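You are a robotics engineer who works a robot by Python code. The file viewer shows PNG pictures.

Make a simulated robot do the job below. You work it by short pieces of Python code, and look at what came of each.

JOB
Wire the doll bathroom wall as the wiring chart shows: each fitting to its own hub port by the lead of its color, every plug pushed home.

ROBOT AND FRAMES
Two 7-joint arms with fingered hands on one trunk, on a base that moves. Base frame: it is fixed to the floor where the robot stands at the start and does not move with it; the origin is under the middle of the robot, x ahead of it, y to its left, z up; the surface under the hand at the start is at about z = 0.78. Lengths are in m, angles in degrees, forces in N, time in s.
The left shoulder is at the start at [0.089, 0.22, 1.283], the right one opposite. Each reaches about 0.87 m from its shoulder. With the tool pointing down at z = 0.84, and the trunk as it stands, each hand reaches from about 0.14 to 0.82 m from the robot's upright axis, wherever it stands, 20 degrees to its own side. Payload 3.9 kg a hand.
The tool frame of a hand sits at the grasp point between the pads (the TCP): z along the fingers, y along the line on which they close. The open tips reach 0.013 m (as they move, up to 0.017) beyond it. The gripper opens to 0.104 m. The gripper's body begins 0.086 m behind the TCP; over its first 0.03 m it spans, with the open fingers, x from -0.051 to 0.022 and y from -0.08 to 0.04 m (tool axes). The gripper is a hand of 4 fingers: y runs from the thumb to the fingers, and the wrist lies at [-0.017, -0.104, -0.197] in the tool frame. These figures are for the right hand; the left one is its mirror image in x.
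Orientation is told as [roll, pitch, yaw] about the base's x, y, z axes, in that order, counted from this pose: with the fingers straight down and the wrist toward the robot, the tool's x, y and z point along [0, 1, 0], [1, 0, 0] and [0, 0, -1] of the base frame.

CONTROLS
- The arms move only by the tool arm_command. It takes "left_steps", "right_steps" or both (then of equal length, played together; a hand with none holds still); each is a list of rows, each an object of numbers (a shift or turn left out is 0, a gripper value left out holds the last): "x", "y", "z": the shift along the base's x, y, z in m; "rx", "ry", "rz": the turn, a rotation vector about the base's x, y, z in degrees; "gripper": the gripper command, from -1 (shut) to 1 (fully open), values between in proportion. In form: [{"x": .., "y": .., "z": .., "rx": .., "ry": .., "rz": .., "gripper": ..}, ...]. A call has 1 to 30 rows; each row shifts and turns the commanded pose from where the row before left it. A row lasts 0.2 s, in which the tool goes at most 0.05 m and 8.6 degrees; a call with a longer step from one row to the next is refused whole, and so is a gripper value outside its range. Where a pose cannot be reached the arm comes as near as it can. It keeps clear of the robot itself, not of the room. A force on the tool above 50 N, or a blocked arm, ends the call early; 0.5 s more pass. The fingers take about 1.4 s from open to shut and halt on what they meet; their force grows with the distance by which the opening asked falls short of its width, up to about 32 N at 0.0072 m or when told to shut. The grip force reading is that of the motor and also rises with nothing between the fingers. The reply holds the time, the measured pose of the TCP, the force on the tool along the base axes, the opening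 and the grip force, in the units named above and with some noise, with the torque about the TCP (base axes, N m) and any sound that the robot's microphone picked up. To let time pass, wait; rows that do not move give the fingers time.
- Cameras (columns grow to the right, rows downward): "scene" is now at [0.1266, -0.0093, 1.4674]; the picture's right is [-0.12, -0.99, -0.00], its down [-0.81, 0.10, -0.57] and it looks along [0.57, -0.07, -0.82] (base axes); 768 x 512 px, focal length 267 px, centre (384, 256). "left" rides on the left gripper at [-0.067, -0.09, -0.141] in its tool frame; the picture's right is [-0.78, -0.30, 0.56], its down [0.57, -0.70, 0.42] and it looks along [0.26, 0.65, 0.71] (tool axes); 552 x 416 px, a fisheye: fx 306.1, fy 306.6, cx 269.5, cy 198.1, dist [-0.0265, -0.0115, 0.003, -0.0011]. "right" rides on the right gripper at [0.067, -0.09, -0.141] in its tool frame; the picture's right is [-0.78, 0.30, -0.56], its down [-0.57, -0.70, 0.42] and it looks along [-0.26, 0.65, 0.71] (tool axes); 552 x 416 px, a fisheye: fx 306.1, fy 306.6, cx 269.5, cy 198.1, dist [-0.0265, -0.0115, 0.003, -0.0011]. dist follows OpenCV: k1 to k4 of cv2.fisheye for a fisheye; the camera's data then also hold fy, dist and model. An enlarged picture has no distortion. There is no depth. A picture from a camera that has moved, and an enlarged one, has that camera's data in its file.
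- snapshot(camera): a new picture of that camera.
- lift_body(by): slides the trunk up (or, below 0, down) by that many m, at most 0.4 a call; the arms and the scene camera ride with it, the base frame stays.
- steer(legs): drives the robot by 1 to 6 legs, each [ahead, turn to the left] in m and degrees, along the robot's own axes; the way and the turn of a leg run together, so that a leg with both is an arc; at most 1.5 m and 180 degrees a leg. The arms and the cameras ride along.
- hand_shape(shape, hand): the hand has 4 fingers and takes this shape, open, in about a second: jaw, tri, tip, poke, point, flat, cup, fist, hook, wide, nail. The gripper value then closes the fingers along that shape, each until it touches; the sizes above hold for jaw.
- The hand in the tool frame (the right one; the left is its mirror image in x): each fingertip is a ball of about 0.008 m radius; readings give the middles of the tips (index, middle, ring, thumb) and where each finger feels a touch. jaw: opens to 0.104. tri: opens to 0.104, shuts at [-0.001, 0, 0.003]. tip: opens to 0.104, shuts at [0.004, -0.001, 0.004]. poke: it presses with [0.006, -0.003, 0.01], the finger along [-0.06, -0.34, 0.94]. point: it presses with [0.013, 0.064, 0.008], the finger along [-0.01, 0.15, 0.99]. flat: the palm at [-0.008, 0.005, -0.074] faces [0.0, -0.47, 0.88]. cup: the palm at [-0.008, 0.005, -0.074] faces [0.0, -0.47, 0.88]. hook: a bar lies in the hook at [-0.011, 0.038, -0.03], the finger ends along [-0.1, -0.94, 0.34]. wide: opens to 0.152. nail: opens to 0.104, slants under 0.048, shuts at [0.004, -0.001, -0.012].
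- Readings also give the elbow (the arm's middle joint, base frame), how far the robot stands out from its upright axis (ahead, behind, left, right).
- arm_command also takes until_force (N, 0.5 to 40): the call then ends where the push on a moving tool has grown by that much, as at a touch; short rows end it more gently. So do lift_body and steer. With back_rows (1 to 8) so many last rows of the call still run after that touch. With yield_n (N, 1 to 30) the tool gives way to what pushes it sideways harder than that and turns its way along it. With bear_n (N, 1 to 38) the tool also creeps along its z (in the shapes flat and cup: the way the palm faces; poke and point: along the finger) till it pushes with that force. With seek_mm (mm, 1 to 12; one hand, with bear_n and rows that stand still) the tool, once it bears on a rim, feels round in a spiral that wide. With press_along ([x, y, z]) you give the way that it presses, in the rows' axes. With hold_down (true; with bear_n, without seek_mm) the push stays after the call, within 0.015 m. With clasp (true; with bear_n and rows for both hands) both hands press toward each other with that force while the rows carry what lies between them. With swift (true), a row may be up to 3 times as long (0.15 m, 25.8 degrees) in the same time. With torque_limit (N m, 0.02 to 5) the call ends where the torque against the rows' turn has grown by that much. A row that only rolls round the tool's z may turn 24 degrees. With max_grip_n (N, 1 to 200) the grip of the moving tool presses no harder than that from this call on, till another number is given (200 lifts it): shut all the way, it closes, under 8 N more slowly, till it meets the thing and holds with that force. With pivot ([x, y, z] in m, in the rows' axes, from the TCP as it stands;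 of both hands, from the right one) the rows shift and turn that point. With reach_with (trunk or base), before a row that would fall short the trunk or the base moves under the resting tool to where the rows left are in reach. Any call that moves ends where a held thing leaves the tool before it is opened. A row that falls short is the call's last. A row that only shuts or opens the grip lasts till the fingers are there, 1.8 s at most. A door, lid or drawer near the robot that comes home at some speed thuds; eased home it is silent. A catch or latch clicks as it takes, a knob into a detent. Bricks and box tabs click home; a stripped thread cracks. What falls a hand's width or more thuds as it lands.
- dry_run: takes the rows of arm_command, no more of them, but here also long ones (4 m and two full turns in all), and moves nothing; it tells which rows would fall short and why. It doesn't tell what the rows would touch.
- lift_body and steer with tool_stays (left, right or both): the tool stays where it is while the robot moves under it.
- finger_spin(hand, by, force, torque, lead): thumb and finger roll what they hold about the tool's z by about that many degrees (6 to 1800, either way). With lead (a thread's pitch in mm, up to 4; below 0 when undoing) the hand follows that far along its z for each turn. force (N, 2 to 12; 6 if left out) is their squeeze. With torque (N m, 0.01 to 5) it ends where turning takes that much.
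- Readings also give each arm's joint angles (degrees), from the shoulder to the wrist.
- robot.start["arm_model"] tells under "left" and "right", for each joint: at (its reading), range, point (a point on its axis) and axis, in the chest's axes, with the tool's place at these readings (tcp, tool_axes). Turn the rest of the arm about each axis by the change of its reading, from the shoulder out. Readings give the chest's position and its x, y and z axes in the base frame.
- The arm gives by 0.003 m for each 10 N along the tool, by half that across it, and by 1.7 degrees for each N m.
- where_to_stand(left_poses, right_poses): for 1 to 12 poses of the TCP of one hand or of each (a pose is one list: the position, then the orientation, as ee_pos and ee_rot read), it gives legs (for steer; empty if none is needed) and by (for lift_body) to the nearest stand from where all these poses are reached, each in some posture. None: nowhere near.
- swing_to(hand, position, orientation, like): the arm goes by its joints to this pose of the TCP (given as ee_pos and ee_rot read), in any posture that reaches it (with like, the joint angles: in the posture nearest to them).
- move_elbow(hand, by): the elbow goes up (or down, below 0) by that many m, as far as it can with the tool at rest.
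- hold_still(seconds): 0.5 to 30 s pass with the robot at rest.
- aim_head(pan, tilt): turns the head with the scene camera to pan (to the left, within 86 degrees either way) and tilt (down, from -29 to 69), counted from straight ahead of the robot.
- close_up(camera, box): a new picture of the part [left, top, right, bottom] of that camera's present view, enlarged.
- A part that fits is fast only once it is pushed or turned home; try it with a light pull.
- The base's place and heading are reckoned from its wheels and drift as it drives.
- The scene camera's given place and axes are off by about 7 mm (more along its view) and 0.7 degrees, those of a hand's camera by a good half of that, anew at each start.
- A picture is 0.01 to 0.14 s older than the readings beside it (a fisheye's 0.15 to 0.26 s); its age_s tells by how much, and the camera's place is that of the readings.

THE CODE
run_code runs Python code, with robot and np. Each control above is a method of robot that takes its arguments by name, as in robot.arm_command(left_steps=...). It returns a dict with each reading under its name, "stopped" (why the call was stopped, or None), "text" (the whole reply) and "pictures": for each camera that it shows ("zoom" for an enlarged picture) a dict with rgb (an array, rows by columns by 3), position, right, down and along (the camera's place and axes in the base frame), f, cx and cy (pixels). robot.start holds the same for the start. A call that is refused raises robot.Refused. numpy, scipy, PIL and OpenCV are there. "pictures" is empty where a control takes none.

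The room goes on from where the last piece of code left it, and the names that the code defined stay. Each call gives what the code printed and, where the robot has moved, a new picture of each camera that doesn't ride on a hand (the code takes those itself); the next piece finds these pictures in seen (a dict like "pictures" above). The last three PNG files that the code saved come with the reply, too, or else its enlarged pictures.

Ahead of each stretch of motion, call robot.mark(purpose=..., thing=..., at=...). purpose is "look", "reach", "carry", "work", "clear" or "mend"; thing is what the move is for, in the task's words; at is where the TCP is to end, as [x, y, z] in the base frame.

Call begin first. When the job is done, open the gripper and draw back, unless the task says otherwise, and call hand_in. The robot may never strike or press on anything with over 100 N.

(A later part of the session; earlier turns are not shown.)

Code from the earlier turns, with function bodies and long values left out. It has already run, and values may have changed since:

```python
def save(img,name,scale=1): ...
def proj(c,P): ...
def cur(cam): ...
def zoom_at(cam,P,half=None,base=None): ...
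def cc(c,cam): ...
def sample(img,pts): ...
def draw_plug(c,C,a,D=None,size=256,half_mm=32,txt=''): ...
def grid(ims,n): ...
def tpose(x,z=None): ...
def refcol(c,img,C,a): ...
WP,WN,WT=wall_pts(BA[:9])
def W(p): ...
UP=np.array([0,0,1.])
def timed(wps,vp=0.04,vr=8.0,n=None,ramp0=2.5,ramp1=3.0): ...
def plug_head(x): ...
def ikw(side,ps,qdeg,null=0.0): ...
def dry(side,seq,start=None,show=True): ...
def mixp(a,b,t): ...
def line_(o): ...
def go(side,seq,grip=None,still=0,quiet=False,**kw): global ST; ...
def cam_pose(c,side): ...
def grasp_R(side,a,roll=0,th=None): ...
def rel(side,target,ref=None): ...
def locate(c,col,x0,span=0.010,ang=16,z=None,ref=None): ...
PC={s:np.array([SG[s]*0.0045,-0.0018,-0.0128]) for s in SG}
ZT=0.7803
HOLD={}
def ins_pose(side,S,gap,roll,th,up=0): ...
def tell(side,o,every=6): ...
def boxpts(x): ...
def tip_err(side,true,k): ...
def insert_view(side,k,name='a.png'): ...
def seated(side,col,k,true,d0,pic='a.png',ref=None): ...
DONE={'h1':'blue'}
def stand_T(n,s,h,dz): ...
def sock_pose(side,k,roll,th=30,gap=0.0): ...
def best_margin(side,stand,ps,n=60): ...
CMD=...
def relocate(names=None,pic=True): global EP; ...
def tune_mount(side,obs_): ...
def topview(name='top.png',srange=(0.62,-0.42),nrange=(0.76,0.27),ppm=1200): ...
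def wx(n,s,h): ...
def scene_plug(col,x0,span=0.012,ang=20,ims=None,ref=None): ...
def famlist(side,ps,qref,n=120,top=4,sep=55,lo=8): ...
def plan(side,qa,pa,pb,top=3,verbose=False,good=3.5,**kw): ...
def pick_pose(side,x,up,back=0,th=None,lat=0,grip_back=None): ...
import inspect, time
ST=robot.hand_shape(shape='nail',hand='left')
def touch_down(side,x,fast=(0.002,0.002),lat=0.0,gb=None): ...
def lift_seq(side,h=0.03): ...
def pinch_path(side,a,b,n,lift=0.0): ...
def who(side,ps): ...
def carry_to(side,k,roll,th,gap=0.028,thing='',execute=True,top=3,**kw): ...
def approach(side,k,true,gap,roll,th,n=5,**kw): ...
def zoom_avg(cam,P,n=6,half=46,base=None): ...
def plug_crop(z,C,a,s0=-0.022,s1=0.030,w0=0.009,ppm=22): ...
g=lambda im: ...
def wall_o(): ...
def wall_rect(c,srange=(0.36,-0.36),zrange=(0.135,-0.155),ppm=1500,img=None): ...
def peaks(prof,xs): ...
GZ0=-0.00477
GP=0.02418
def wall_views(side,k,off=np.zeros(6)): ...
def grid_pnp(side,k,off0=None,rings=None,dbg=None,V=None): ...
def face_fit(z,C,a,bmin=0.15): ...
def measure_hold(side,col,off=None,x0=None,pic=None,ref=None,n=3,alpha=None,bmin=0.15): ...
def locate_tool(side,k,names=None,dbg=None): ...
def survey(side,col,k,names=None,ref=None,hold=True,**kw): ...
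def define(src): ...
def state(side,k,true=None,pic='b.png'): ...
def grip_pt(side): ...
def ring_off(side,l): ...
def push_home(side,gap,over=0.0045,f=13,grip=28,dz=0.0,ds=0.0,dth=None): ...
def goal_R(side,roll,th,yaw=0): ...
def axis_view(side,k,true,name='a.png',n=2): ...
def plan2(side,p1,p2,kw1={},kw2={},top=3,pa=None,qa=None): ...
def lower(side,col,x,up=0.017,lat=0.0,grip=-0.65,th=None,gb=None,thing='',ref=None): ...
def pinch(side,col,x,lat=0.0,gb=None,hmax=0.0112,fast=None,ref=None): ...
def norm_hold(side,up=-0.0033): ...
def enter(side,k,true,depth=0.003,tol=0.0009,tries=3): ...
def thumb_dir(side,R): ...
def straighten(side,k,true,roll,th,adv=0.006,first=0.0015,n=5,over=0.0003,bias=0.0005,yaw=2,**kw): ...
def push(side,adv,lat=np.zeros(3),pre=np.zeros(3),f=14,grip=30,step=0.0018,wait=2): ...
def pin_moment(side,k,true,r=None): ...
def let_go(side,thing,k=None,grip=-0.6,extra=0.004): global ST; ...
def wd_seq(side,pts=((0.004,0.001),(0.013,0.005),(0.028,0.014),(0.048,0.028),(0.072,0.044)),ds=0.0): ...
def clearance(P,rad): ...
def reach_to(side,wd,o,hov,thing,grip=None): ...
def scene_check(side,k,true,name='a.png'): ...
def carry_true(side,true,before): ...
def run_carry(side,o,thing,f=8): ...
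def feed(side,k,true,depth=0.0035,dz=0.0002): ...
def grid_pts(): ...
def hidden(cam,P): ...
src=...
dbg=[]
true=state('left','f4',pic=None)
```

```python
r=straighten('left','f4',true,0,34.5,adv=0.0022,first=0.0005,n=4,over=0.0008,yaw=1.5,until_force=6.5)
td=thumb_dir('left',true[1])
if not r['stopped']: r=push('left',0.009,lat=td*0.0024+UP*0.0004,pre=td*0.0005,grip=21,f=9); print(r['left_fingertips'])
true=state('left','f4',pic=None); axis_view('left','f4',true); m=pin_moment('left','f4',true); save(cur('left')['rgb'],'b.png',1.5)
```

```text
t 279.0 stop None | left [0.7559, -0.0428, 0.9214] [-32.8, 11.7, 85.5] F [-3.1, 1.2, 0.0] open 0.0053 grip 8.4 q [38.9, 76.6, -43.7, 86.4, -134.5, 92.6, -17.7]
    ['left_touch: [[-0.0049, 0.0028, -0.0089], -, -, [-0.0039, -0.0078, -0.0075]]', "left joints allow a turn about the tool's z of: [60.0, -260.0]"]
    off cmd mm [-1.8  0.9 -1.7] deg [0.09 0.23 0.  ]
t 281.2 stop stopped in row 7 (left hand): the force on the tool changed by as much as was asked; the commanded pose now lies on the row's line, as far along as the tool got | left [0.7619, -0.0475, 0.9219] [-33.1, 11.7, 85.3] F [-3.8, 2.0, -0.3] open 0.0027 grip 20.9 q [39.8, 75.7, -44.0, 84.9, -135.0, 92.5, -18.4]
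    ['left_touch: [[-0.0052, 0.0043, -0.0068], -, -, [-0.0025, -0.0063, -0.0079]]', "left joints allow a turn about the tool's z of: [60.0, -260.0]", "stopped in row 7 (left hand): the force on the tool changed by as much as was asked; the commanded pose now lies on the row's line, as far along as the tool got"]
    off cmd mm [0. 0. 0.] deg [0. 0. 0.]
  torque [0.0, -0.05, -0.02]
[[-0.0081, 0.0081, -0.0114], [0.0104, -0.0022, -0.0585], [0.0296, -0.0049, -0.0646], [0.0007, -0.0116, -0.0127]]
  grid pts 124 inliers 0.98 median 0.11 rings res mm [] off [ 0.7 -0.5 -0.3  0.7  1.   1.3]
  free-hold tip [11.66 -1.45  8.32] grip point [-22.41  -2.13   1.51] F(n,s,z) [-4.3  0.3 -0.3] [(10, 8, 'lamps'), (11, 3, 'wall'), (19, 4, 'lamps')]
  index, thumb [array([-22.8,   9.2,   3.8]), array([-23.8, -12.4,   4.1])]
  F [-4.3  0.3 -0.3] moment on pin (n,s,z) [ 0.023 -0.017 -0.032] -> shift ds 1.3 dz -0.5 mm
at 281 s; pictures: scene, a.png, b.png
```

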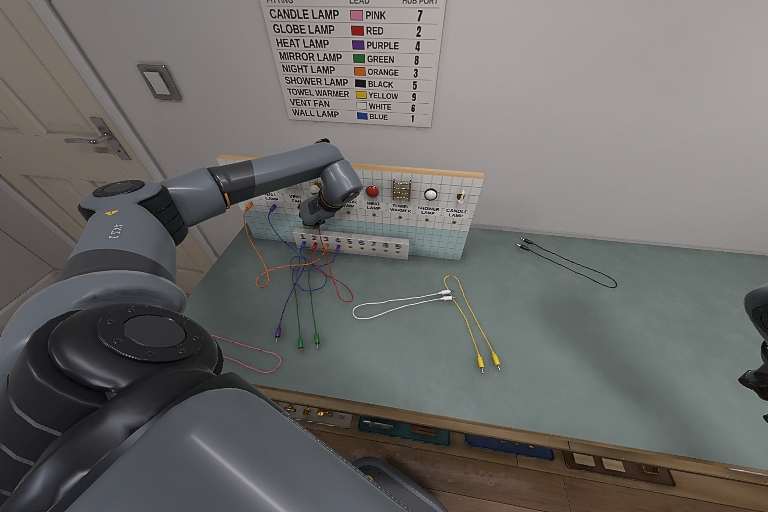

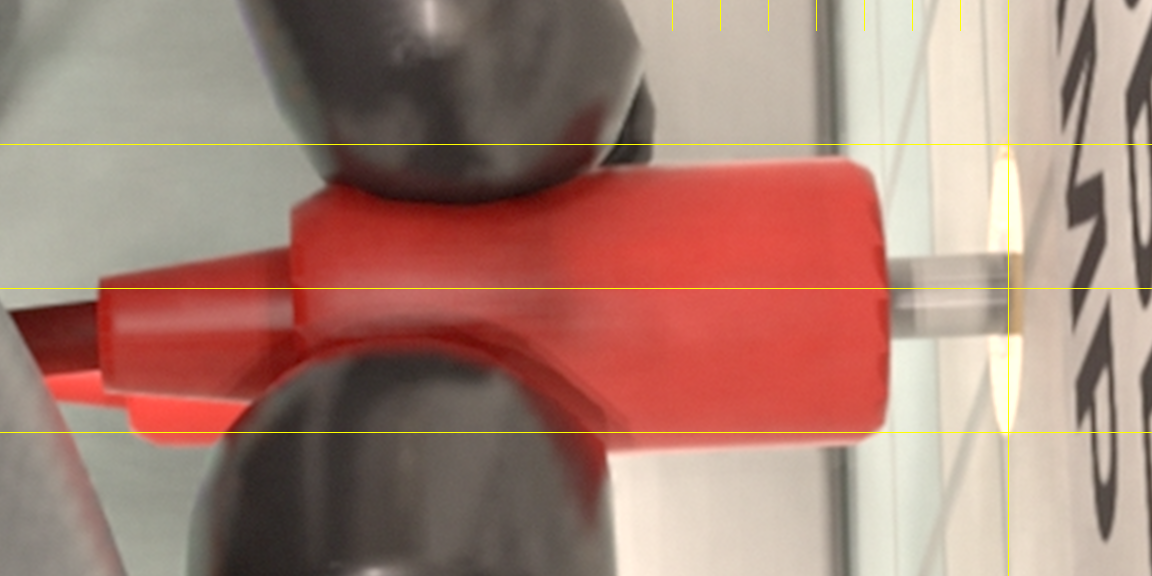

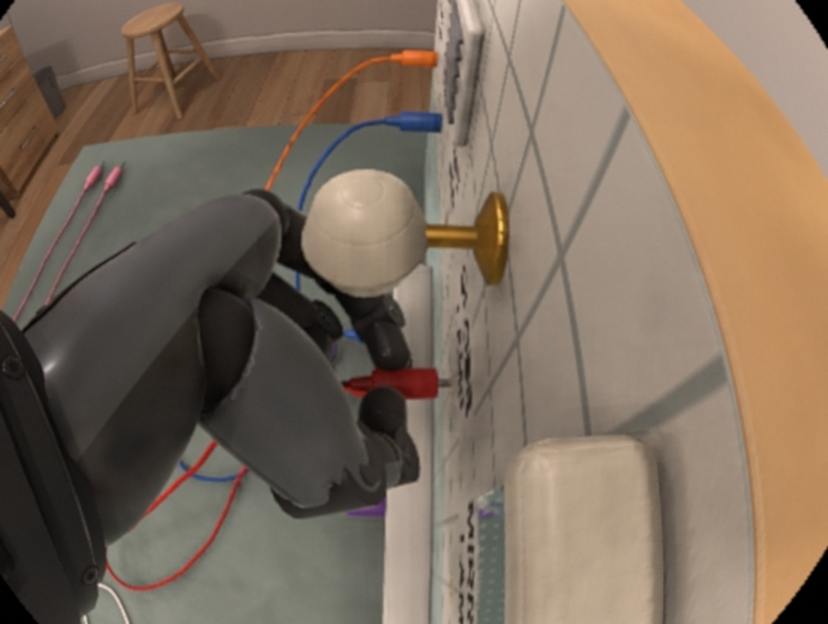

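```python
r=push('left',0.0115,lat=td*0.0006,pre=-UP*0.0009+WT*0.0005,grip=21,f=12,wait=1); print(r['left_fingertips'])
true=state('left','f4',pic=None); axis_view('left','f4',true); m=pin_moment('left','f4',true)
```

```text
t 283.1 stop None | left [0.7671, -0.0497, 0.9222] [-32.9, 11.4, 85.6] F [-10.5, 6.0, -2.0] open 0.0031 grip 20.8 q [40.8, 74.4, -44.3, 82.6, -135.5, 92.4, -19.5]
    ['left_touch: [[-0.0047, 0.0039, -0.0084], -, -, [-0.003, -0.0071, -0.0073]]', "left joints allow a turn about the tool's z of: [60.0, -260.0]", 'heard: snap']
    off cmd mm [-5.3  2.5  1.2] deg [0.31 0.17 0.26]
  torque [-0.01, -0.07, -0.03]
[[-0.0081, 0.0081, -0.0114], [0.0104, -0.0022, -0.0585], [0.0296, -0.0049, -0.0646], [0.0007, -0.0116, -0.0127]]
  grid pts 74 inliers 1.00 median 0.25 rings res mm [] off [-1.8 -0.4 -0.5  0.5 -0.2 -1.4]
  free-hold tip [16.62 -1.13  7.58] grip point [-17.47  -1.91   0.87] F(n,s,z) [-12.    1.3  -2. ] [(6, 3, 'wall'), (6, 8, 'lamps'), (14, 4, 'wall')]
  index, thumb [array([-17.9,   9.4,   3.1]), array([-18.9, -12.2,   3.5])]
  F [-12.    1.3  -2. ] moment on pin (n,s,z) [ 0.032  0.001 -0.066] -> shift ds 2.6 dz 0.0 mm
at 283 s; pictures: scene, a.png
```

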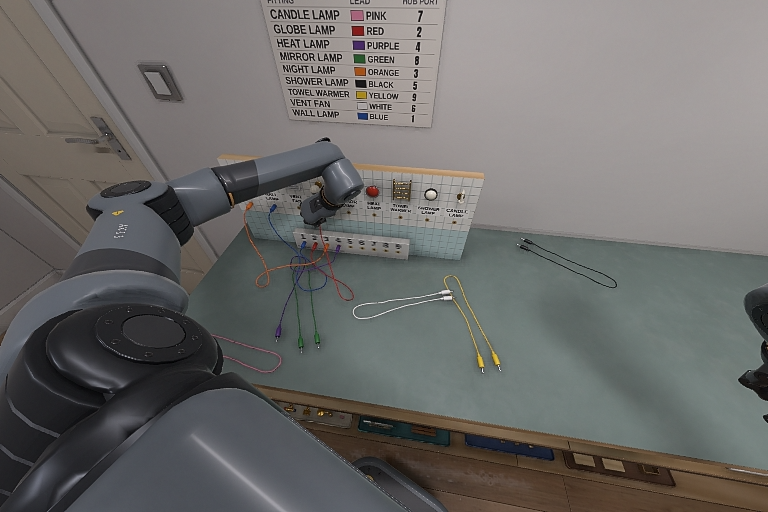

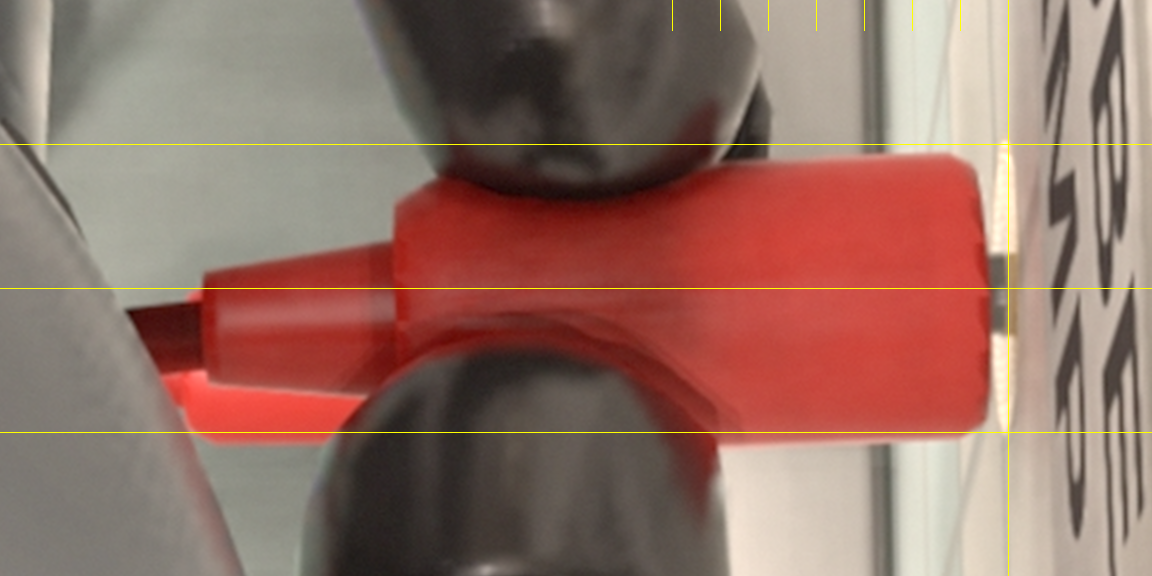

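```python
r=push('left',0.0028,lat=WT*0.001-UP*0.0005,grip=21,f=6,wait=0,step=0.001)
true=state('left','f4',pic=None); axis_view('left','f4',true); m=pin_moment('left','f4',true)
```

```text
t 284.5 stop stopped in row 3 (left hand): the force on the tool changed by as much as was asked; the commanded pose now lies on the row's line, as far along as the tool got | left [0.7672, -0.0489, 0.9201] [-32.9, 11.4, 85.5] F [-5.3, 2.8, 1.5] open 0.0036 grip 21.1 q [40.6, 74.6, -44.3, 82.8, -135.5, 92.2, -19.4]
    ['left_touch: [[-0.0047, 0.0041, -0.0079], -, -, [-0.0025, -0.0061, -0.0056]]', "left joints allow a turn about the tool's z of: [60.0, -260.0]", "stopped in row 3 (left hand): the force on the tool changed by as much as was asked; the commanded pose now lies on the row's line, as far along as the tool got"]
    off cmd mm [0. 0. 0.] deg [0. 0. 0.]
  torque [-0.04, -0.03, -0.09]
  grid pts 66 inliers 0.98 median 0.11 rings res mm [] off [-1.  -1.5  0.1  0.7 -0.5 -1. ]
  free-hold tip [17.93 -0.98  6.72] grip point [-16.16  -1.69   0.  ] F(n,s,z) [-6.   0.4  1.5] [(4, 3, 'wall'), (5, 8, 'lamps'), (13, 4, 'wall')]
  index, thumb [array([-16.6,   9.6,   2.3]), array([-17.6, -12. ,   2.6])]
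  F [-6.   0.4  1.5] moment on pin (n,s,z) [-0.021  0.041 -0.102] -> shift ds 4.1 dz 1.2 mm
at 284 s; pictures: scene, a.png
```

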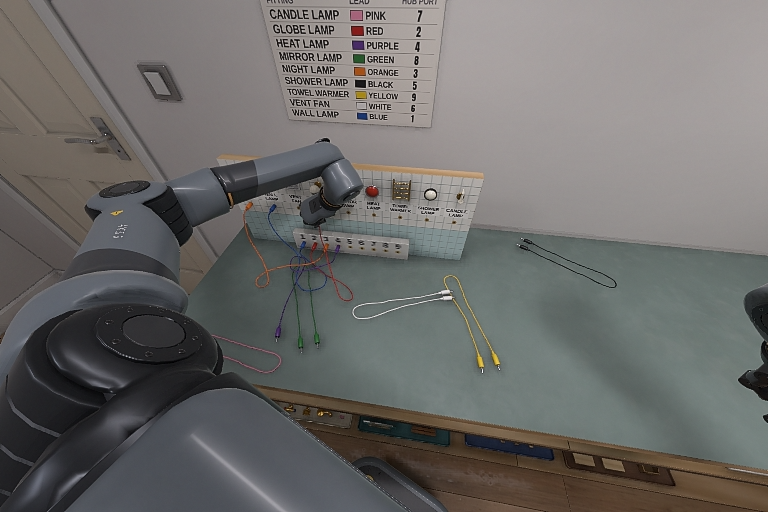

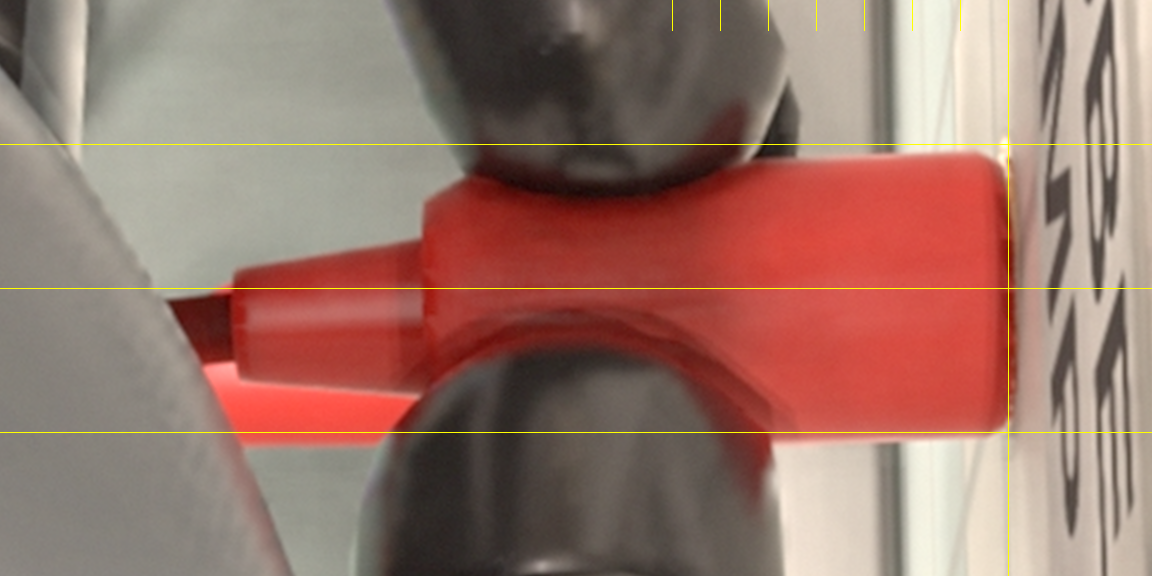

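```python
DONE['f4']='red'
define(inspect.getsource(let_go).replace("rows[-1]['gripper']=grip; rows+=[dict(gripper=grip)]","rows+=[dict(gripper=grip)]"))
let_go('left','red plug in the GLOBE LAMP socket',extra=0.003)
ims=[]; xA=scene_plug('white',wx(0.582,-0.118,-80),span=0.005,ims=ims); xB=scene_plug('white',wx(0.602,-0.113,-70),span=0.005,ims=ims); save(grid(ims,2),'a.png')
for roll in(-20,-12,-6,0,8,16):
    ps=ins_pose('left',WP['f3'],0,roll,27); print(roll,[(th,who('left',ins_pose('left',WP['f3'],gap,roll,th))[:3]) for th,gap in((27,0),(34,-0.018))])
hov=pick_pose('left',xA,0.045,back=0.025,lat=0.004)
wd=wd_seq('left',((0.005,0),(0.016,0.001),(0.036,0.003),(0.062,0.007),(0.088,0.012)),ds=-0.012)
o1,o2=plan2('left',hov,sock_pose('left','f3',0,28,0.045),kw1=dict(zmin=0.91,nmax=0.60),kw2=dict(zmin=0.91,nmax=0.57),pa=wd[-1]); tell('left',o1); tell('left',o2)
```

```text
t 286.5 stop None | left [0.7641, -0.0493, 0.92] [-32.6, 11.6, 85.5] F [0.8, -0.4, 0.5] open 0.022 grip 0.1 q [40.3, 75.0, -44.3, 83.8, -135.2, 92.5, -18.8]
    ["left joints allow a turn about the tool's z of: [60.0, -260.0]"]
white n,s [ 0.5797 -0.1194] head -73.3 0.6 0.74
white n,s [ 0.6003 -0.1137] head -66.9 0.5 0.71
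-20 [(27, [(-11, 9, 'lamps'), (9, 8, 'lamps'), (15, 10, 'lamps')]), (34, [(-10, 9, 'lamps'), (5, 3, 'wall'), (9, 8, 'lamps')])]
-12 [(27, [(1, 9, 'wall'), (10, 8, 'lamps'), (12, 10, 'lamps')]), (34, [(0, 9, 'wall'), (5, 3, 'wall'), (6, 10, 'lamps')])]
-6 [(27, [(9, 9, 'wall'), (13, 8, 'lamps'), (13, 10, 'lamps')]), (34, [(5, 3, 'wall'), (6, 10, 'lamps'), (8, 9, 'wall')])]
0 [(27, [(16, 9, 'wall'), (17, 10, 'lamps'), (18, 8, 'lamps')]), (34, [(5, 3, 'wall'), (8, 10, 'lamps'), (13, 1, 'wall')])]
8 [(27, [(20, 4, 'lamps'), (22, 3, 'wall'), (23, 9, 'wall')]), (34, [(5, 3, 'wall'), (13, 1, 'wall'), (13, 4, 'wall')])]
16 [(27, [(17, 4, 'lamps'), (22, 3, 'wall'), (25, 2, 'plugs')]), (34, [(5, 3, 'wall'), (9, 4, 'lamps'), (13, 1, 'wall')])]
  reach ('cost 0.7 mg 13 rows 14 simerr 0.000', [49, 50, -66, 101, -151, 79, -45], [47, 49, -64, 101, -152, 80, -46], 0.034) 
     then ('cost 0.7 mg 12 rows 16 simerr 0.000', [35, 89, -47, 88, -123, 87, -23], [34, 89, -46, 88, -123, 87, -24], 0.034)
cost 0.69 margin 13 {'wall': 0.099, 'lamps': 0.08, 'hub': 0.108, 'room': 0.275, 'table': 0.034, 'plugs': 0.069}
     [0.625 0.251 0.946] head -1 elev 10 [  32   86  -42  106 -129   97   -7]
     [0.61  0.209 0.932] head -8 elev 7 [  33   84  -43  110 -129   96   -9]
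     [0.6   0.169 0.925] head -15 elev 6 [  34   81  -44  112 -130   95  -11]
     [0.597 0.129 0.924] head -21 elev 6 [  36   78  -45  113 -131   94  -15]
     [0.596 0.091 0.928] head -28 elev 7 [  39   74  -46  114 -133   94  -18]
     [0.597 0.053 0.933] head -35 elev 7 [  42   71  -48  113 -135   93  -22]
     [0.598 0.017 0.937] head -42 elev 8 [  45   67  -50  112 -137   93  -27]
     [ 0.596 -0.017  0.934] head -49 elev 7 [  48   63  -52  111 -139   91  -31]
     [ 0.592 -0.047  0.918] head -57 elev 6 [  50   59  -56  109 -142   89  -36]
     [ 0.583 -0.072  0.88 ] head -65 elev 4 [  50   55  -60  105 -146   85  -41]
     [ 0.567 -0.089  0.825] head -73 elev 0 [  49   50  -66  101 -151   79  -45]
cost 0.71 margin 12 {'wall': 0.034, 'lamps': 0.038, 'hub': 0.086, 'room': 0.206, 'table': 0.034, 'plugs': 0.036}
     [ 0.567 -0.089  0.825] head -73 elev 0 [  47   49  -64  101 -152   80  -46]
     [ 0.572 -0.055  0.88 ] head -67 elev 1 [  48   58  -59  108 -145   85  -44]
     [ 0.572 -0.015  0.918] head -61 elev 1 [  47   65  -54  114 -139   89  -41]
     [0.569 0.028 0.934] head -54 elev 0 [  45   72  -51  117 -134   91  -38]
     [0.565 0.072 0.938] head -47 elev -2 [  43   77  -49  119 -130   93  -34]
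     [0.561 0.116 0.936] head -40 elev -4 [  40   83  -48  119 -126   94  -31]
     [0.56  0.16  0.931] head -32 elev -6 [  38   87  -48  118 -123   94  -28]
     [0.565 0.203 0.925] head -24 elev -8 [  36   90  -48  115 -121   94  -26]
     [0.582 0.247 0.922] head -16 elev -7 [  34   91  -48  109 -120   93  -24]
     [0.62  0.293 0.924] head -7 elev -4 [  34   91  -48  100 -121   91  -24]
     [0.674 0.34  0.934] head 0 elev 3 [  35   89  -47   88 -123   87  -23]
at 286 s; pictures: scene, b.png, a.png
```

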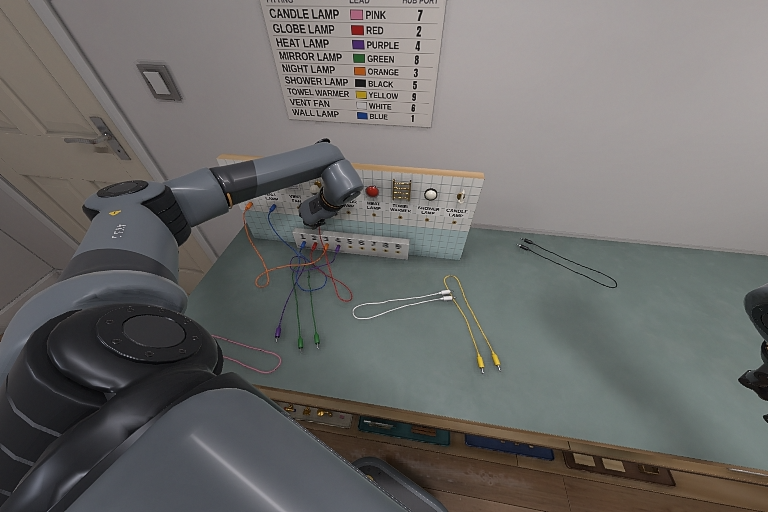

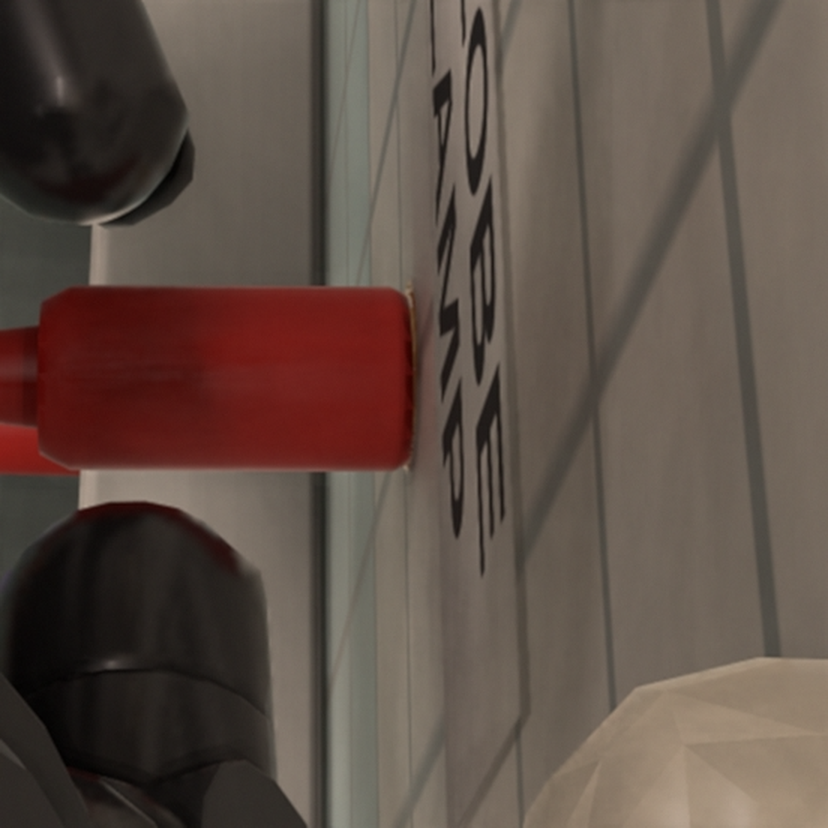

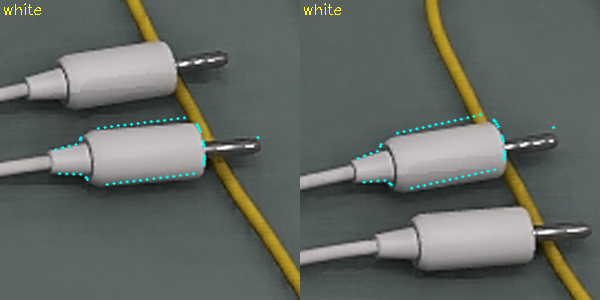

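```python
xA=wx(0.578,-0.119,-78); xB=wx(0.598,-0.114,-72); hov=pick_pose('left',xA,0.045,back=0.025,lat=0.005)
o1=plan('left',ikw('left',wd[-1],ST['left_joint angles'])[0],wd[-1],hov,zmin=0.91,nmax=0.60)[0]; print(line_(o1))
r=reach_to('left',wd,o1,hov,'white lead, first plug')
c=cc(cur('left'),'left'); z=cc(zoom_avg('left',(tpose(xA)[0]+tpose(xB)[0])/2-tpose(xA)[1]*0.005,n=2,half=56,base=c),'left'); save(np.clip(z['rgb'],0,255).astype(np.uint8),'b.png',1.5); save(c['rgb'],'a.png',1.5)
C,a=tpose(xA); P=C+np.cross(UP,a)*np.linspace(-0.012,0.012,25)[:,None]; print(sample(z['rgb'],proj(z,P)).round(0).astype(int).tolist())
```

```text
('cost 0.7 mg 13 rows 14 simerr 0.000', [48, 52, -65, 102, -151, 76, -50], [46, 51, -63, 102, -152, 76, -51], 0.034)
every row is in reach
t 290.7 stop None | left [0.4856, -0.3093, 0.8114] [-23.4, 8.4, 9.9] F [0.7, -0.8, -0.3] open 0.0215 grip 0.1 q [47.8, 51.3, -64.8, 100.9, -150.6, 75.7, -50.4]
    ["left joints allow a turn about the tool's z of: [30.0, -300.0]"]
    off cmd mm [ 2.3 -0.1 -0.3] deg [ 0.3   0.24 -0.05]
[[106, 106, 97], [102, 103, 94], [94, 94, 86], [62, 62, 57], [177, 163, 151], [208, 190, 177], [225, 205, 191], [236, 214, 200], [247, 224, 210], [255, 235, 220], [255, 235, 221], [254, 231, 217], [247, 224, 210], [239, 217, 203], [230, 210, 196], [215, 196, 182], [159, 147, 136], [76, 75, 69], [87, 87, 79], [99, 99, 90], [101, 101, 92], [101, 102, 91], [91, 92, 83], [61, 60, 55], [120, 113, 105]]
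at 291 s; pictures: scene, b.png, a.png
```

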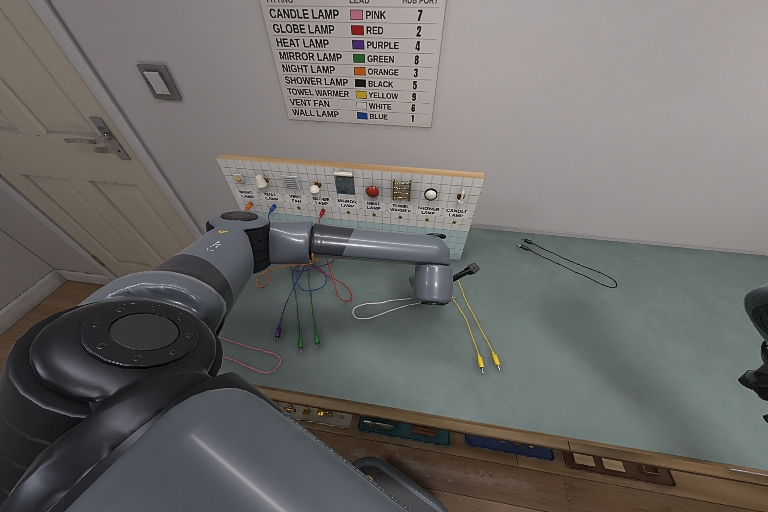

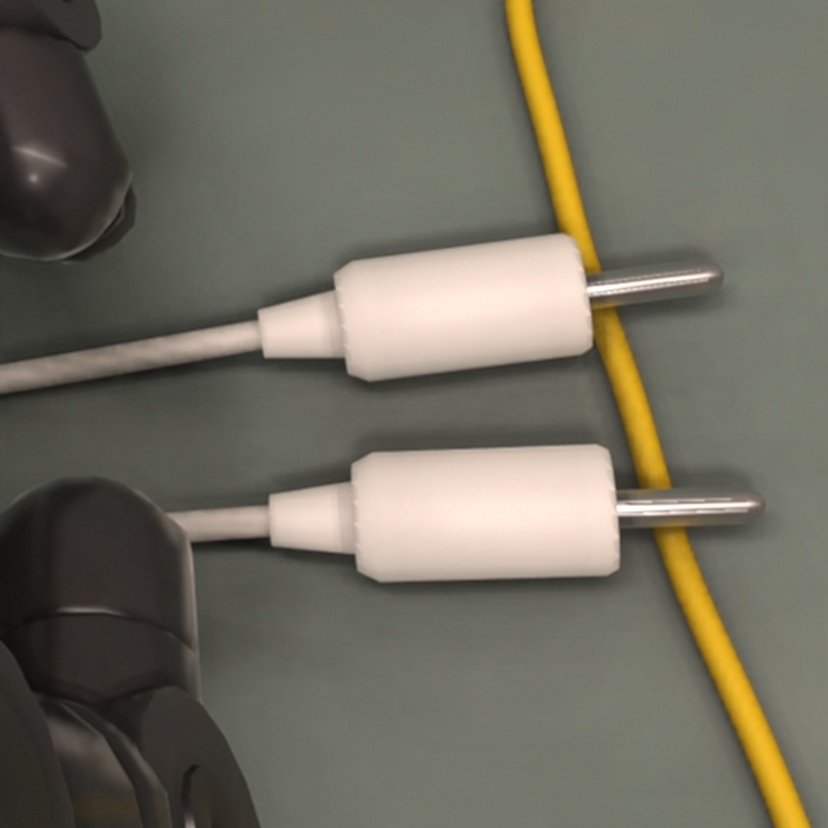

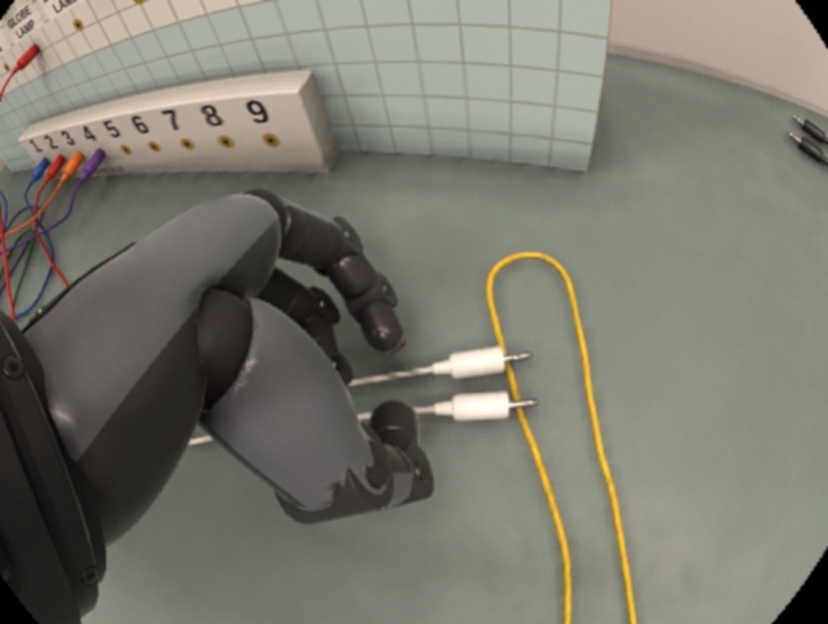

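```python
def look_plug(side,col,x0,span=0.010,ang=16,ref=None,pic='b.png',half=46):
    c=cc(cur(side),side); z=cc(zoom_at(side,tpose(x0)[0],half=half,base=c),side)
    if ref is None and col in('white','black'): ref=auto_ref(z,col,tpose(x0)[0])
    x,inl,sc=locate(z,col,x0,span,ang,ref=ref)
    p,R=cam_pose(cur(side),side); m=p+R@PC[side]; C,a=tpose(x)
    print('plug',x[:2],'n,s',W(C)[:2],'head %.1f'%plug_head(x),'inl',inl,'sc',sc,'| pinch rel (fwd,left,up) mm',(np.array([(m-C)@a,(m-C)@np.cross(UP,a),m[2]-ZT])*1000).round(1))
    if pic: save(draw_plug(z,C,a,size=450),pic)
    return x,inl,sc
def auto_ref(z,col,C,r=0.011):
    u,v=proj(z,C)[0]; h=int(z['f']*r/((C-z['position'])@z['along'])); sub=z['rgb'][max(0,int(v-h)):int(v+h),max(0,int(u-h)):int(u+h)].reshape(-1,3).astype(float); b=sub.mean(1)
    lo,hi=np.percentile(b,[75,90] if col=='white' else [15,35]); return sub[(b>=lo)&(b<=hi)].mean(0)
xA,_,_=look_plug('left','white',xA,span=0.005,ang=8,pic='a.png'); xB,_,_=look_plug('left','white',xB,span=0.005,ang=8,pic='b.png')
CA,aA=tpose(xA); CB,aB=tpose(xB); lA=np.cross(UP,aA)
for d in(0.012,0.016,0.0195,0.03): q=CB-aB*d-CA; print(d,'B rel A (fwd,left)',q@aA,q@lA)
G=grasp_R('left',[1,0,0]); print(((np.array(ST['left_fingertips'])-PC['left'])@G.T*1000).round(1))
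```

```text
plug [ 0.4791 -0.3427] n,s [ 0.5764 -0.1216] head -76.5 inl 1.0 sc 0.92 | pinch rel (fwd,left,up) mm [-32.8  -0.2  45.3]
plug [ 0.4995 -0.3458] n,s [ 0.5963 -0.1162] head -71.4 inl 0.98 sc 0.86 | pinch rel (fwd,left,up) mm [-33.9 -17.9  45.3]
0.012 B rel A (fwd,left) -0.012541793086974626 0.019545398221527392
0.016 B rel A (fwd,left) -0.01652567321556198 0.01918665162426535
0.0195 B rel A (fwd,left) -0.02001156832807586 0.018872748351661035
0.03 B rel A (fwd,left) -0.03046925366561757 0.017931038533848184
[[ -2.7  18.4  -1.5]
 [-26.7  -8.9  24.1]
 [-44.1 -19.4  24.9]
 [  1.5 -17.3   0.8]]
at 291 s; pictures: a.png, b.png
```

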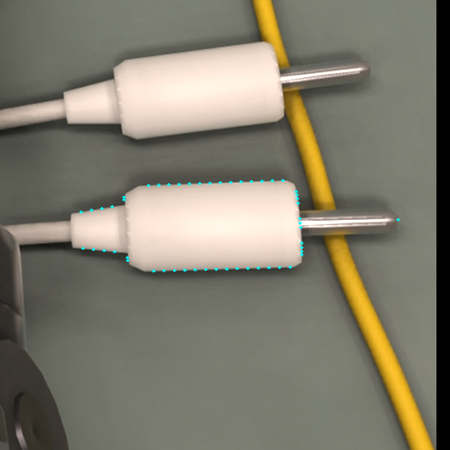

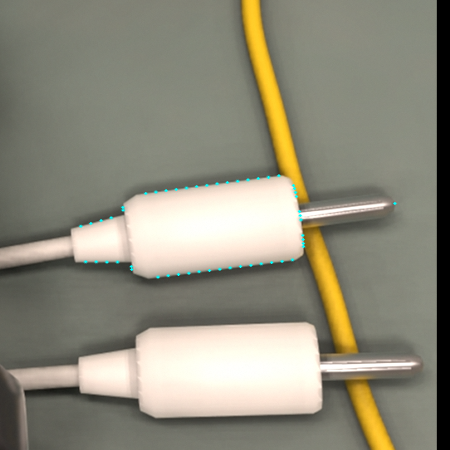

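```python
ref_=cam_pose(cur('left'),'left')
P1=rel('left',pick_pose('left',xA,0.0145,lat=0.009,grip_back=0.017),ref=ref_); P2=rel('left',pick_pose('left',xA,0.0135,lat=0.0225,grip_back=0.0155),ref=ref_)
seq=timed([CMD['left'],(P1[0]+UP*0.012,P1[1]),(P1[0],P1[1],0.002)],vp=0.012); seq+=[mixp(P1,P2,t) for t in(0.12,0.3,0.5,0.7,0.88,1)]
robot.mark(purpose='reach',thing='white lead, first plug (parting it from its twin)',at=[float(v) for v in P2[0]])
r=go('left',seq,until_force=3)
x0=xA.copy(); x0[:2]-=lA[:2]*0.007; x0[2]+=np.radians(10)
x,inl,sc=look_plug('left','white',x0,span=0.009,ang=28,pic='b.png'); save(cur('left')['rgb'],'a.png',1.5)
```

```text
t 293.9 stop None | left [0.461, -0.3227, 0.7788] [-23.6, 8.0, 11.6] F [-0.3, 0.4, -0.1] open 0.0215 grip 0.1 q [46.1, 44.3, -66.4, 97.0, -156.2, 77.6, -46.5]
    ["left joints allow a turn about the tool's z of: [20.0, -290.0]"]
    off cmd mm [ 2.6 -0.4 -1.1] deg [0.41 0.05 0.28]
plug [ 0.4731 -0.3418] n,s [ 0.5705 -0.1232] head -61.8 inl 0.94 sc 0.91 | pinch rel (fwd,left,up) mm [-21.5 -11.5  13.6]
at 294 s; pictures: scene, b.png, a.png
```

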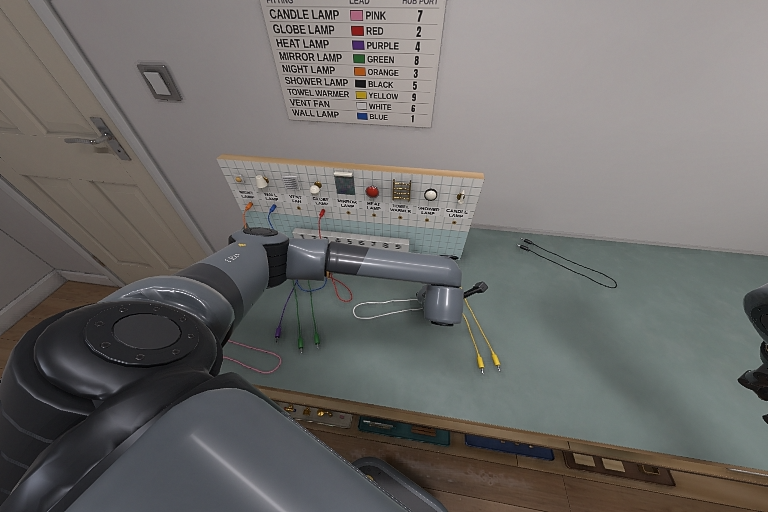

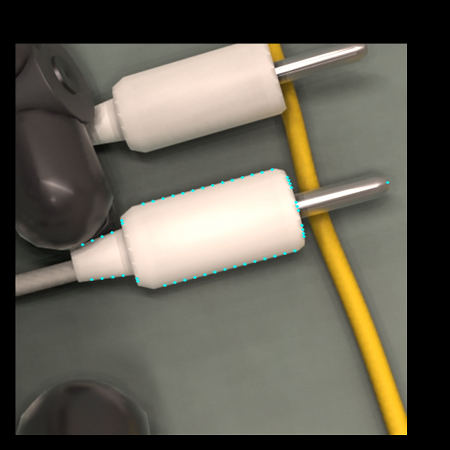

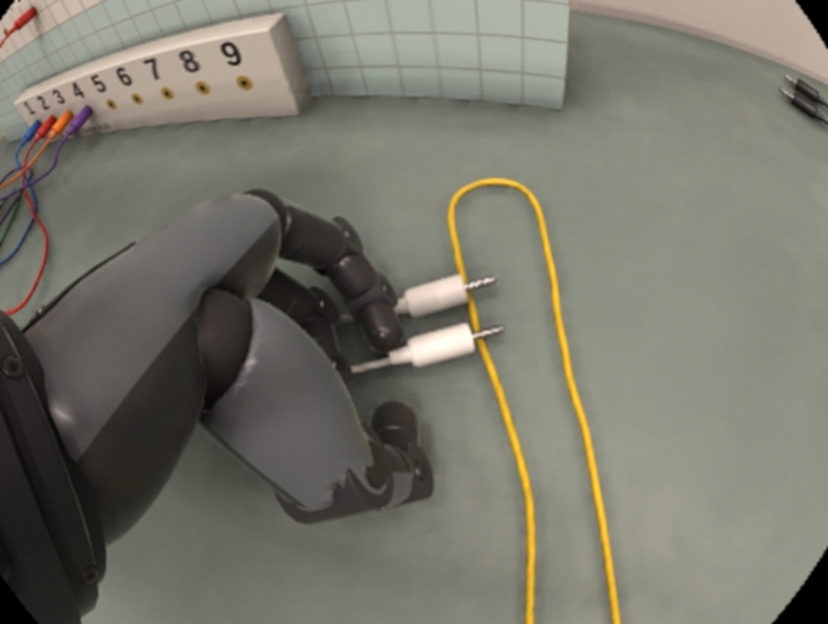

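```python
xA=x; ref_=cam_pose(cur('left'),'left'); xg=xA.copy(); xg[2]-=np.radians(1)
P2=rel('left',pick_pose('left',xg,0.0165,lat=0.0075,grip_back=0.007),ref=ref_)
seq=pinch_path('left',CMD['left'],P2,5,0.0025); print(dry('left',seq))
r=go('left',seq,until_force=3,grip=-0.63)
x,inl,sc=look_plug('left','white',xA,span=0.006,ang=16,pic='b.png'); save(cur('left')['rgb'],'a.png',1.5)
```

```text
every row is in reach
every row is in reach
t 295.5 stop None | left [0.4665, -0.3387, 0.7834] [-24.0, 8.4, 24.9] F [0.3, 0.2, 0.0] open 0.0196 grip 0.0 q [52.4, 38.3, -70.5, 89.5, -152.3, 84.4, -34.0]
    ['left_touch: [[-0.0093, 0.0305, -0.0077], -, -, -]', "left joints allow a turn about the tool's z of: [50.0, -270.0]"]
    off cmd mm [ 2.6 -2.3  0.6] deg [0.12 0.3  0.18]
plug [ 0.4716 -0.3462] n,s [ 0.5709 -0.1278] head -62.4 inl 0.96 sc 0.88 | pinch rel (fwd,left,up) mm [-8.5 -6.6 17.2]
at 296 s; pictures: scene, b.png, a.png
```

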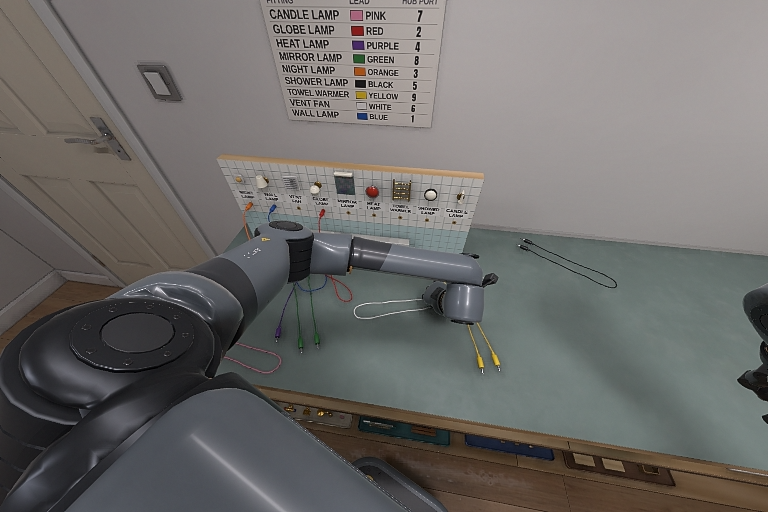

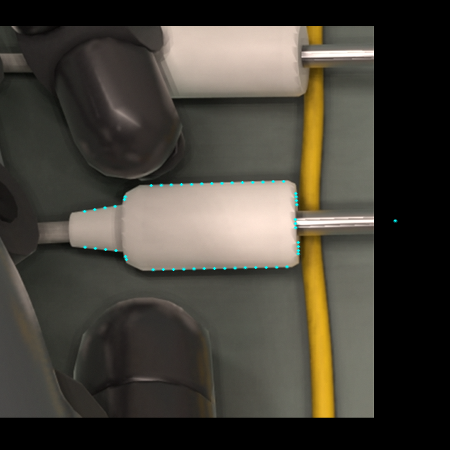

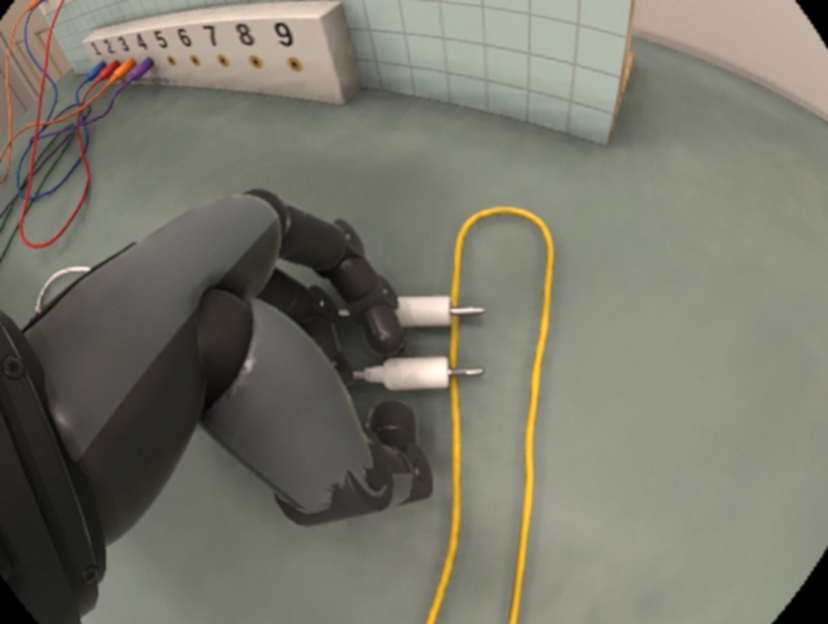

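```python
xA=x
ok=pinch('left','white',xA,lat=0.0175,gb=0.0065,fast=(0.001,0.002,0.002))
```

```text
t 297.8 stop stopped in row 7 (left hand): the force on the tool changed by as much as was asked; the commanded pose now lies on the row's line, as far along as the tool got | left [0.4547, -0.341, 0.7769] [-23.9, 8.3, 24.7] F [-0.2, -0.4, 0.0] open 0.0207 grip 0.0 q [54.7, 37.3, -73.9, 89.0, -150.8, 84.1, -31.3]
    ["left joints allow a turn about the tool's z of: [50.0, -280.0]", "stopped in row 7 (left hand): the force on the tool changed by as much as was asked; the commanded pose now lies on the row's line, as far along as the tool got"]
    off cmd mm [0. 0. 0.] deg [0. 0. 0.]
   pinch height mm 10.2 torque [0.05, -0.01, 0.0]
t 299.8 stop None | left [0.4551, -0.3392, 0.7771] [-23.9, 8.3, 24.8] F [1.0, 0.4, 3.1] open 0.0057 grip 5.1 q [54.6, 37.4, -74.0, 89.1, -150.9, 84.0, -31.1]
    ['left_mean force: [0.35, -0.17, 2.38]', 'left_touch: [[-0.005, 0.0027, -0.0111], -, -, [-0.0035, -0.0084, -0.009]]', 'right_mean force: [0.03, -0.19, 0.33]', "left joints allow a turn about the tool's z of: [50.0, -280.0]"]
[[-0.0081, 0.0082, -0.0125], [0.0106, -0.0024, -0.055], [0.0296, -0.0069, -0.0617], [0.0002, -0.0142, -0.0132]]
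   pinch height mm 9.7
plug [ 0.4538 -0.3472] n,s [ 0.555  -0.1358] head -64.8 inl 0.67 sc 0.73 | pinch rel (fwd,left,up) mm [-7.6  0.5  9.7]
  plug centre from pinch (fwd,left,up) mm [ 7.6 -0.8 -3.7] tilt 25.2 side -1.9
at 300 s; pictures: scene, b.png, a.png
```

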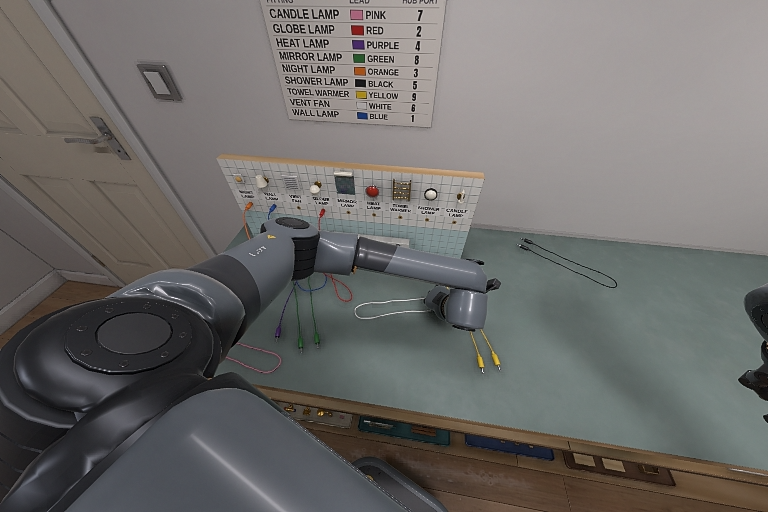

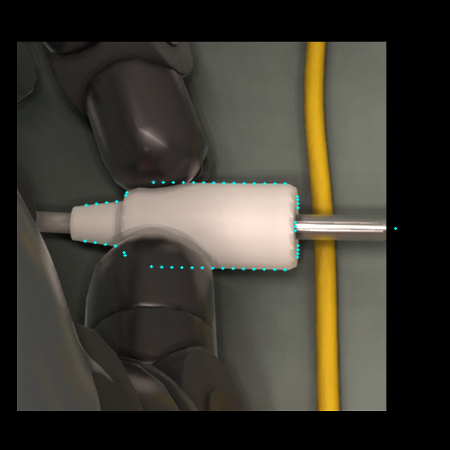

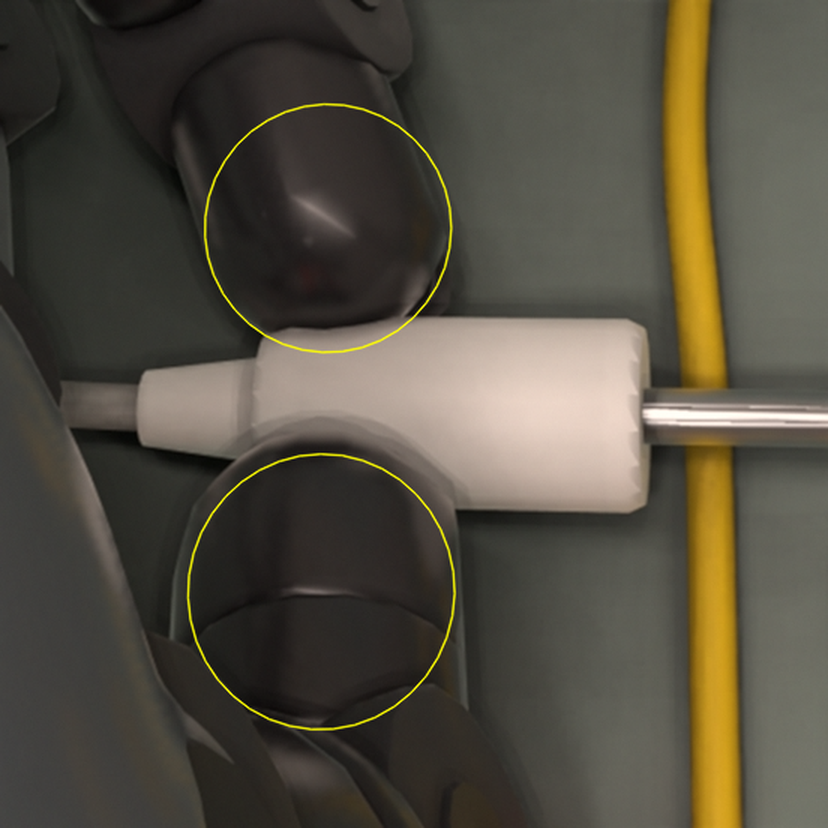

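```python
norm_hold('left')
o=carry_to('left','f3',-2,28,thing='white plug to the VENT FAN socket',zmin=0.92,nmax=0.56)
if o['ok'] and not ST['stopped']:
    p,R=cam_pose(cur('left'),'left'); zz=cc(zoom_at('left',p+R@HOLD['left']['C'],base=cc(cur('left'),'left')),'left'); wref=refcol(zz,zz['rgb'].astype(float),p+R@(HOLD['left']['C']+HOLD['left']['a']*0.003),R@HOLD['left']['a']); print(wref)
    true=survey('left','white','f3',ref=wref); save(cur('left')['rgb'],'a.png',1.5)
```

```text
('cost 0.8 mg 16 rows 17 simerr 0.000', [44, 89, -59, 87, -122, 87, -20], [44, 89, -58, 86, -122, 87, -20], 0.03)
     ('cost 0.8 mg 16 rows 17 simerr 0.000', [44, 89, -59, 87, -122, 87, -20], [44, 89, -58, 86, -122, 87, -20], 0.03)
     ('cost 0.8 mg 16 rows 17 simerr 0.000', [44, 89, -59, 87, -122, 87, -20], [44, 89, -58, 86, -122, 87, -20], 0.03)
every row is in reach
cost 0.76 margin 16 {'wall': 0.03, 'lamps': 0.036, 'hub': 0.085, 'room': 0.203, 'table': 0.034, 'plugs': 0.035}
     [ 0.552 -0.127  0.825] head -63 elev 0 [  57   40  -72   94 -148   87  -32]
     [ 0.561 -0.09   0.884] head -58 elev 2 [  58   50  -67  103 -141   91  -31]
     [ 0.562 -0.047  0.927] head -54 elev 3 [  57   60  -63  111 -135   93  -29]
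     [0.559 0.    0.944] head -49 elev 2 [  55   68  -60  116 -131   94  -27]
     [0.555 0.05  0.948] head -43 elev 1 [  53   76  -58  119 -126   94  -25]
     [0.551 0.099 0.946] head -36 elev -2 [  50   82  -58  120 -123   94  -23]
     [0.549 0.147 0.941] head -29 elev -4 [  48   87  -58  120 -120   94  -21]
     [0.554 0.194 0.936] head -21 elev -6 [  46   91  -58  117 -118   94  -20]
     [0.573 0.241 0.931] head -13 elev -7 [  44   93  -59  111 -117   94  -19]
     [0.615 0.29  0.929] head -5 elev -4 [  44   92  -59  100 -119   91  -20]
     [0.675 0.34  0.933] head 2 elev 3 [  44   89  -59   87 -122   87  -20]
t 305.3 stop None | left [0.7567, 0.0415, 0.9183] [-27.5, 7.2, 89.1] F [-0.7, 0.6, -1.0] open 0.0043 grip 8.5 q [43.8, 88.9, -58.3, 87.0, -122.4, 87.1, -20.0]
    ['left_touch: [[-0.0051, 0.0031, -0.0089], -, -, [-0.0025, -0.0078, -0.0092]]', "left joints allow a turn about the tool's z of: [80.0, -360.0]"]
    off cmd mm [ 0.3  0.4 -0.8] deg [ 0.27 -0.15 -0.1 ]
[139.1407 125.2493 113.4219]
  grid pts 237 inliers 0.96 median 0.13 rings res mm [0.09 0.19] off [ 0.7  0.3  0.5  0.6 -0.7  0.1]
  plug centre from pinch (fwd,left,up) mm [ 8.6 -1.4 -3.4] tilt 23.2 side -1.7
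  fit [0.38] coarse 0.45 face alpha 5.5 (np.float64(0.48), np.float64(0.11)) res mm side 0.01 {4: [0.6, 0.04, 0.6, 0.6], 5: [0.01]} prior [-0.1 -0.  -0.6]
  rings ['f3'] tip - socket (n,s,z) mm [-27.02  -0.13   0.74] axis yaw 0.0 elev 4.8 camera [-38. -63. 153.]
at 305 s; pictures: scene, survey.png, a.png
```

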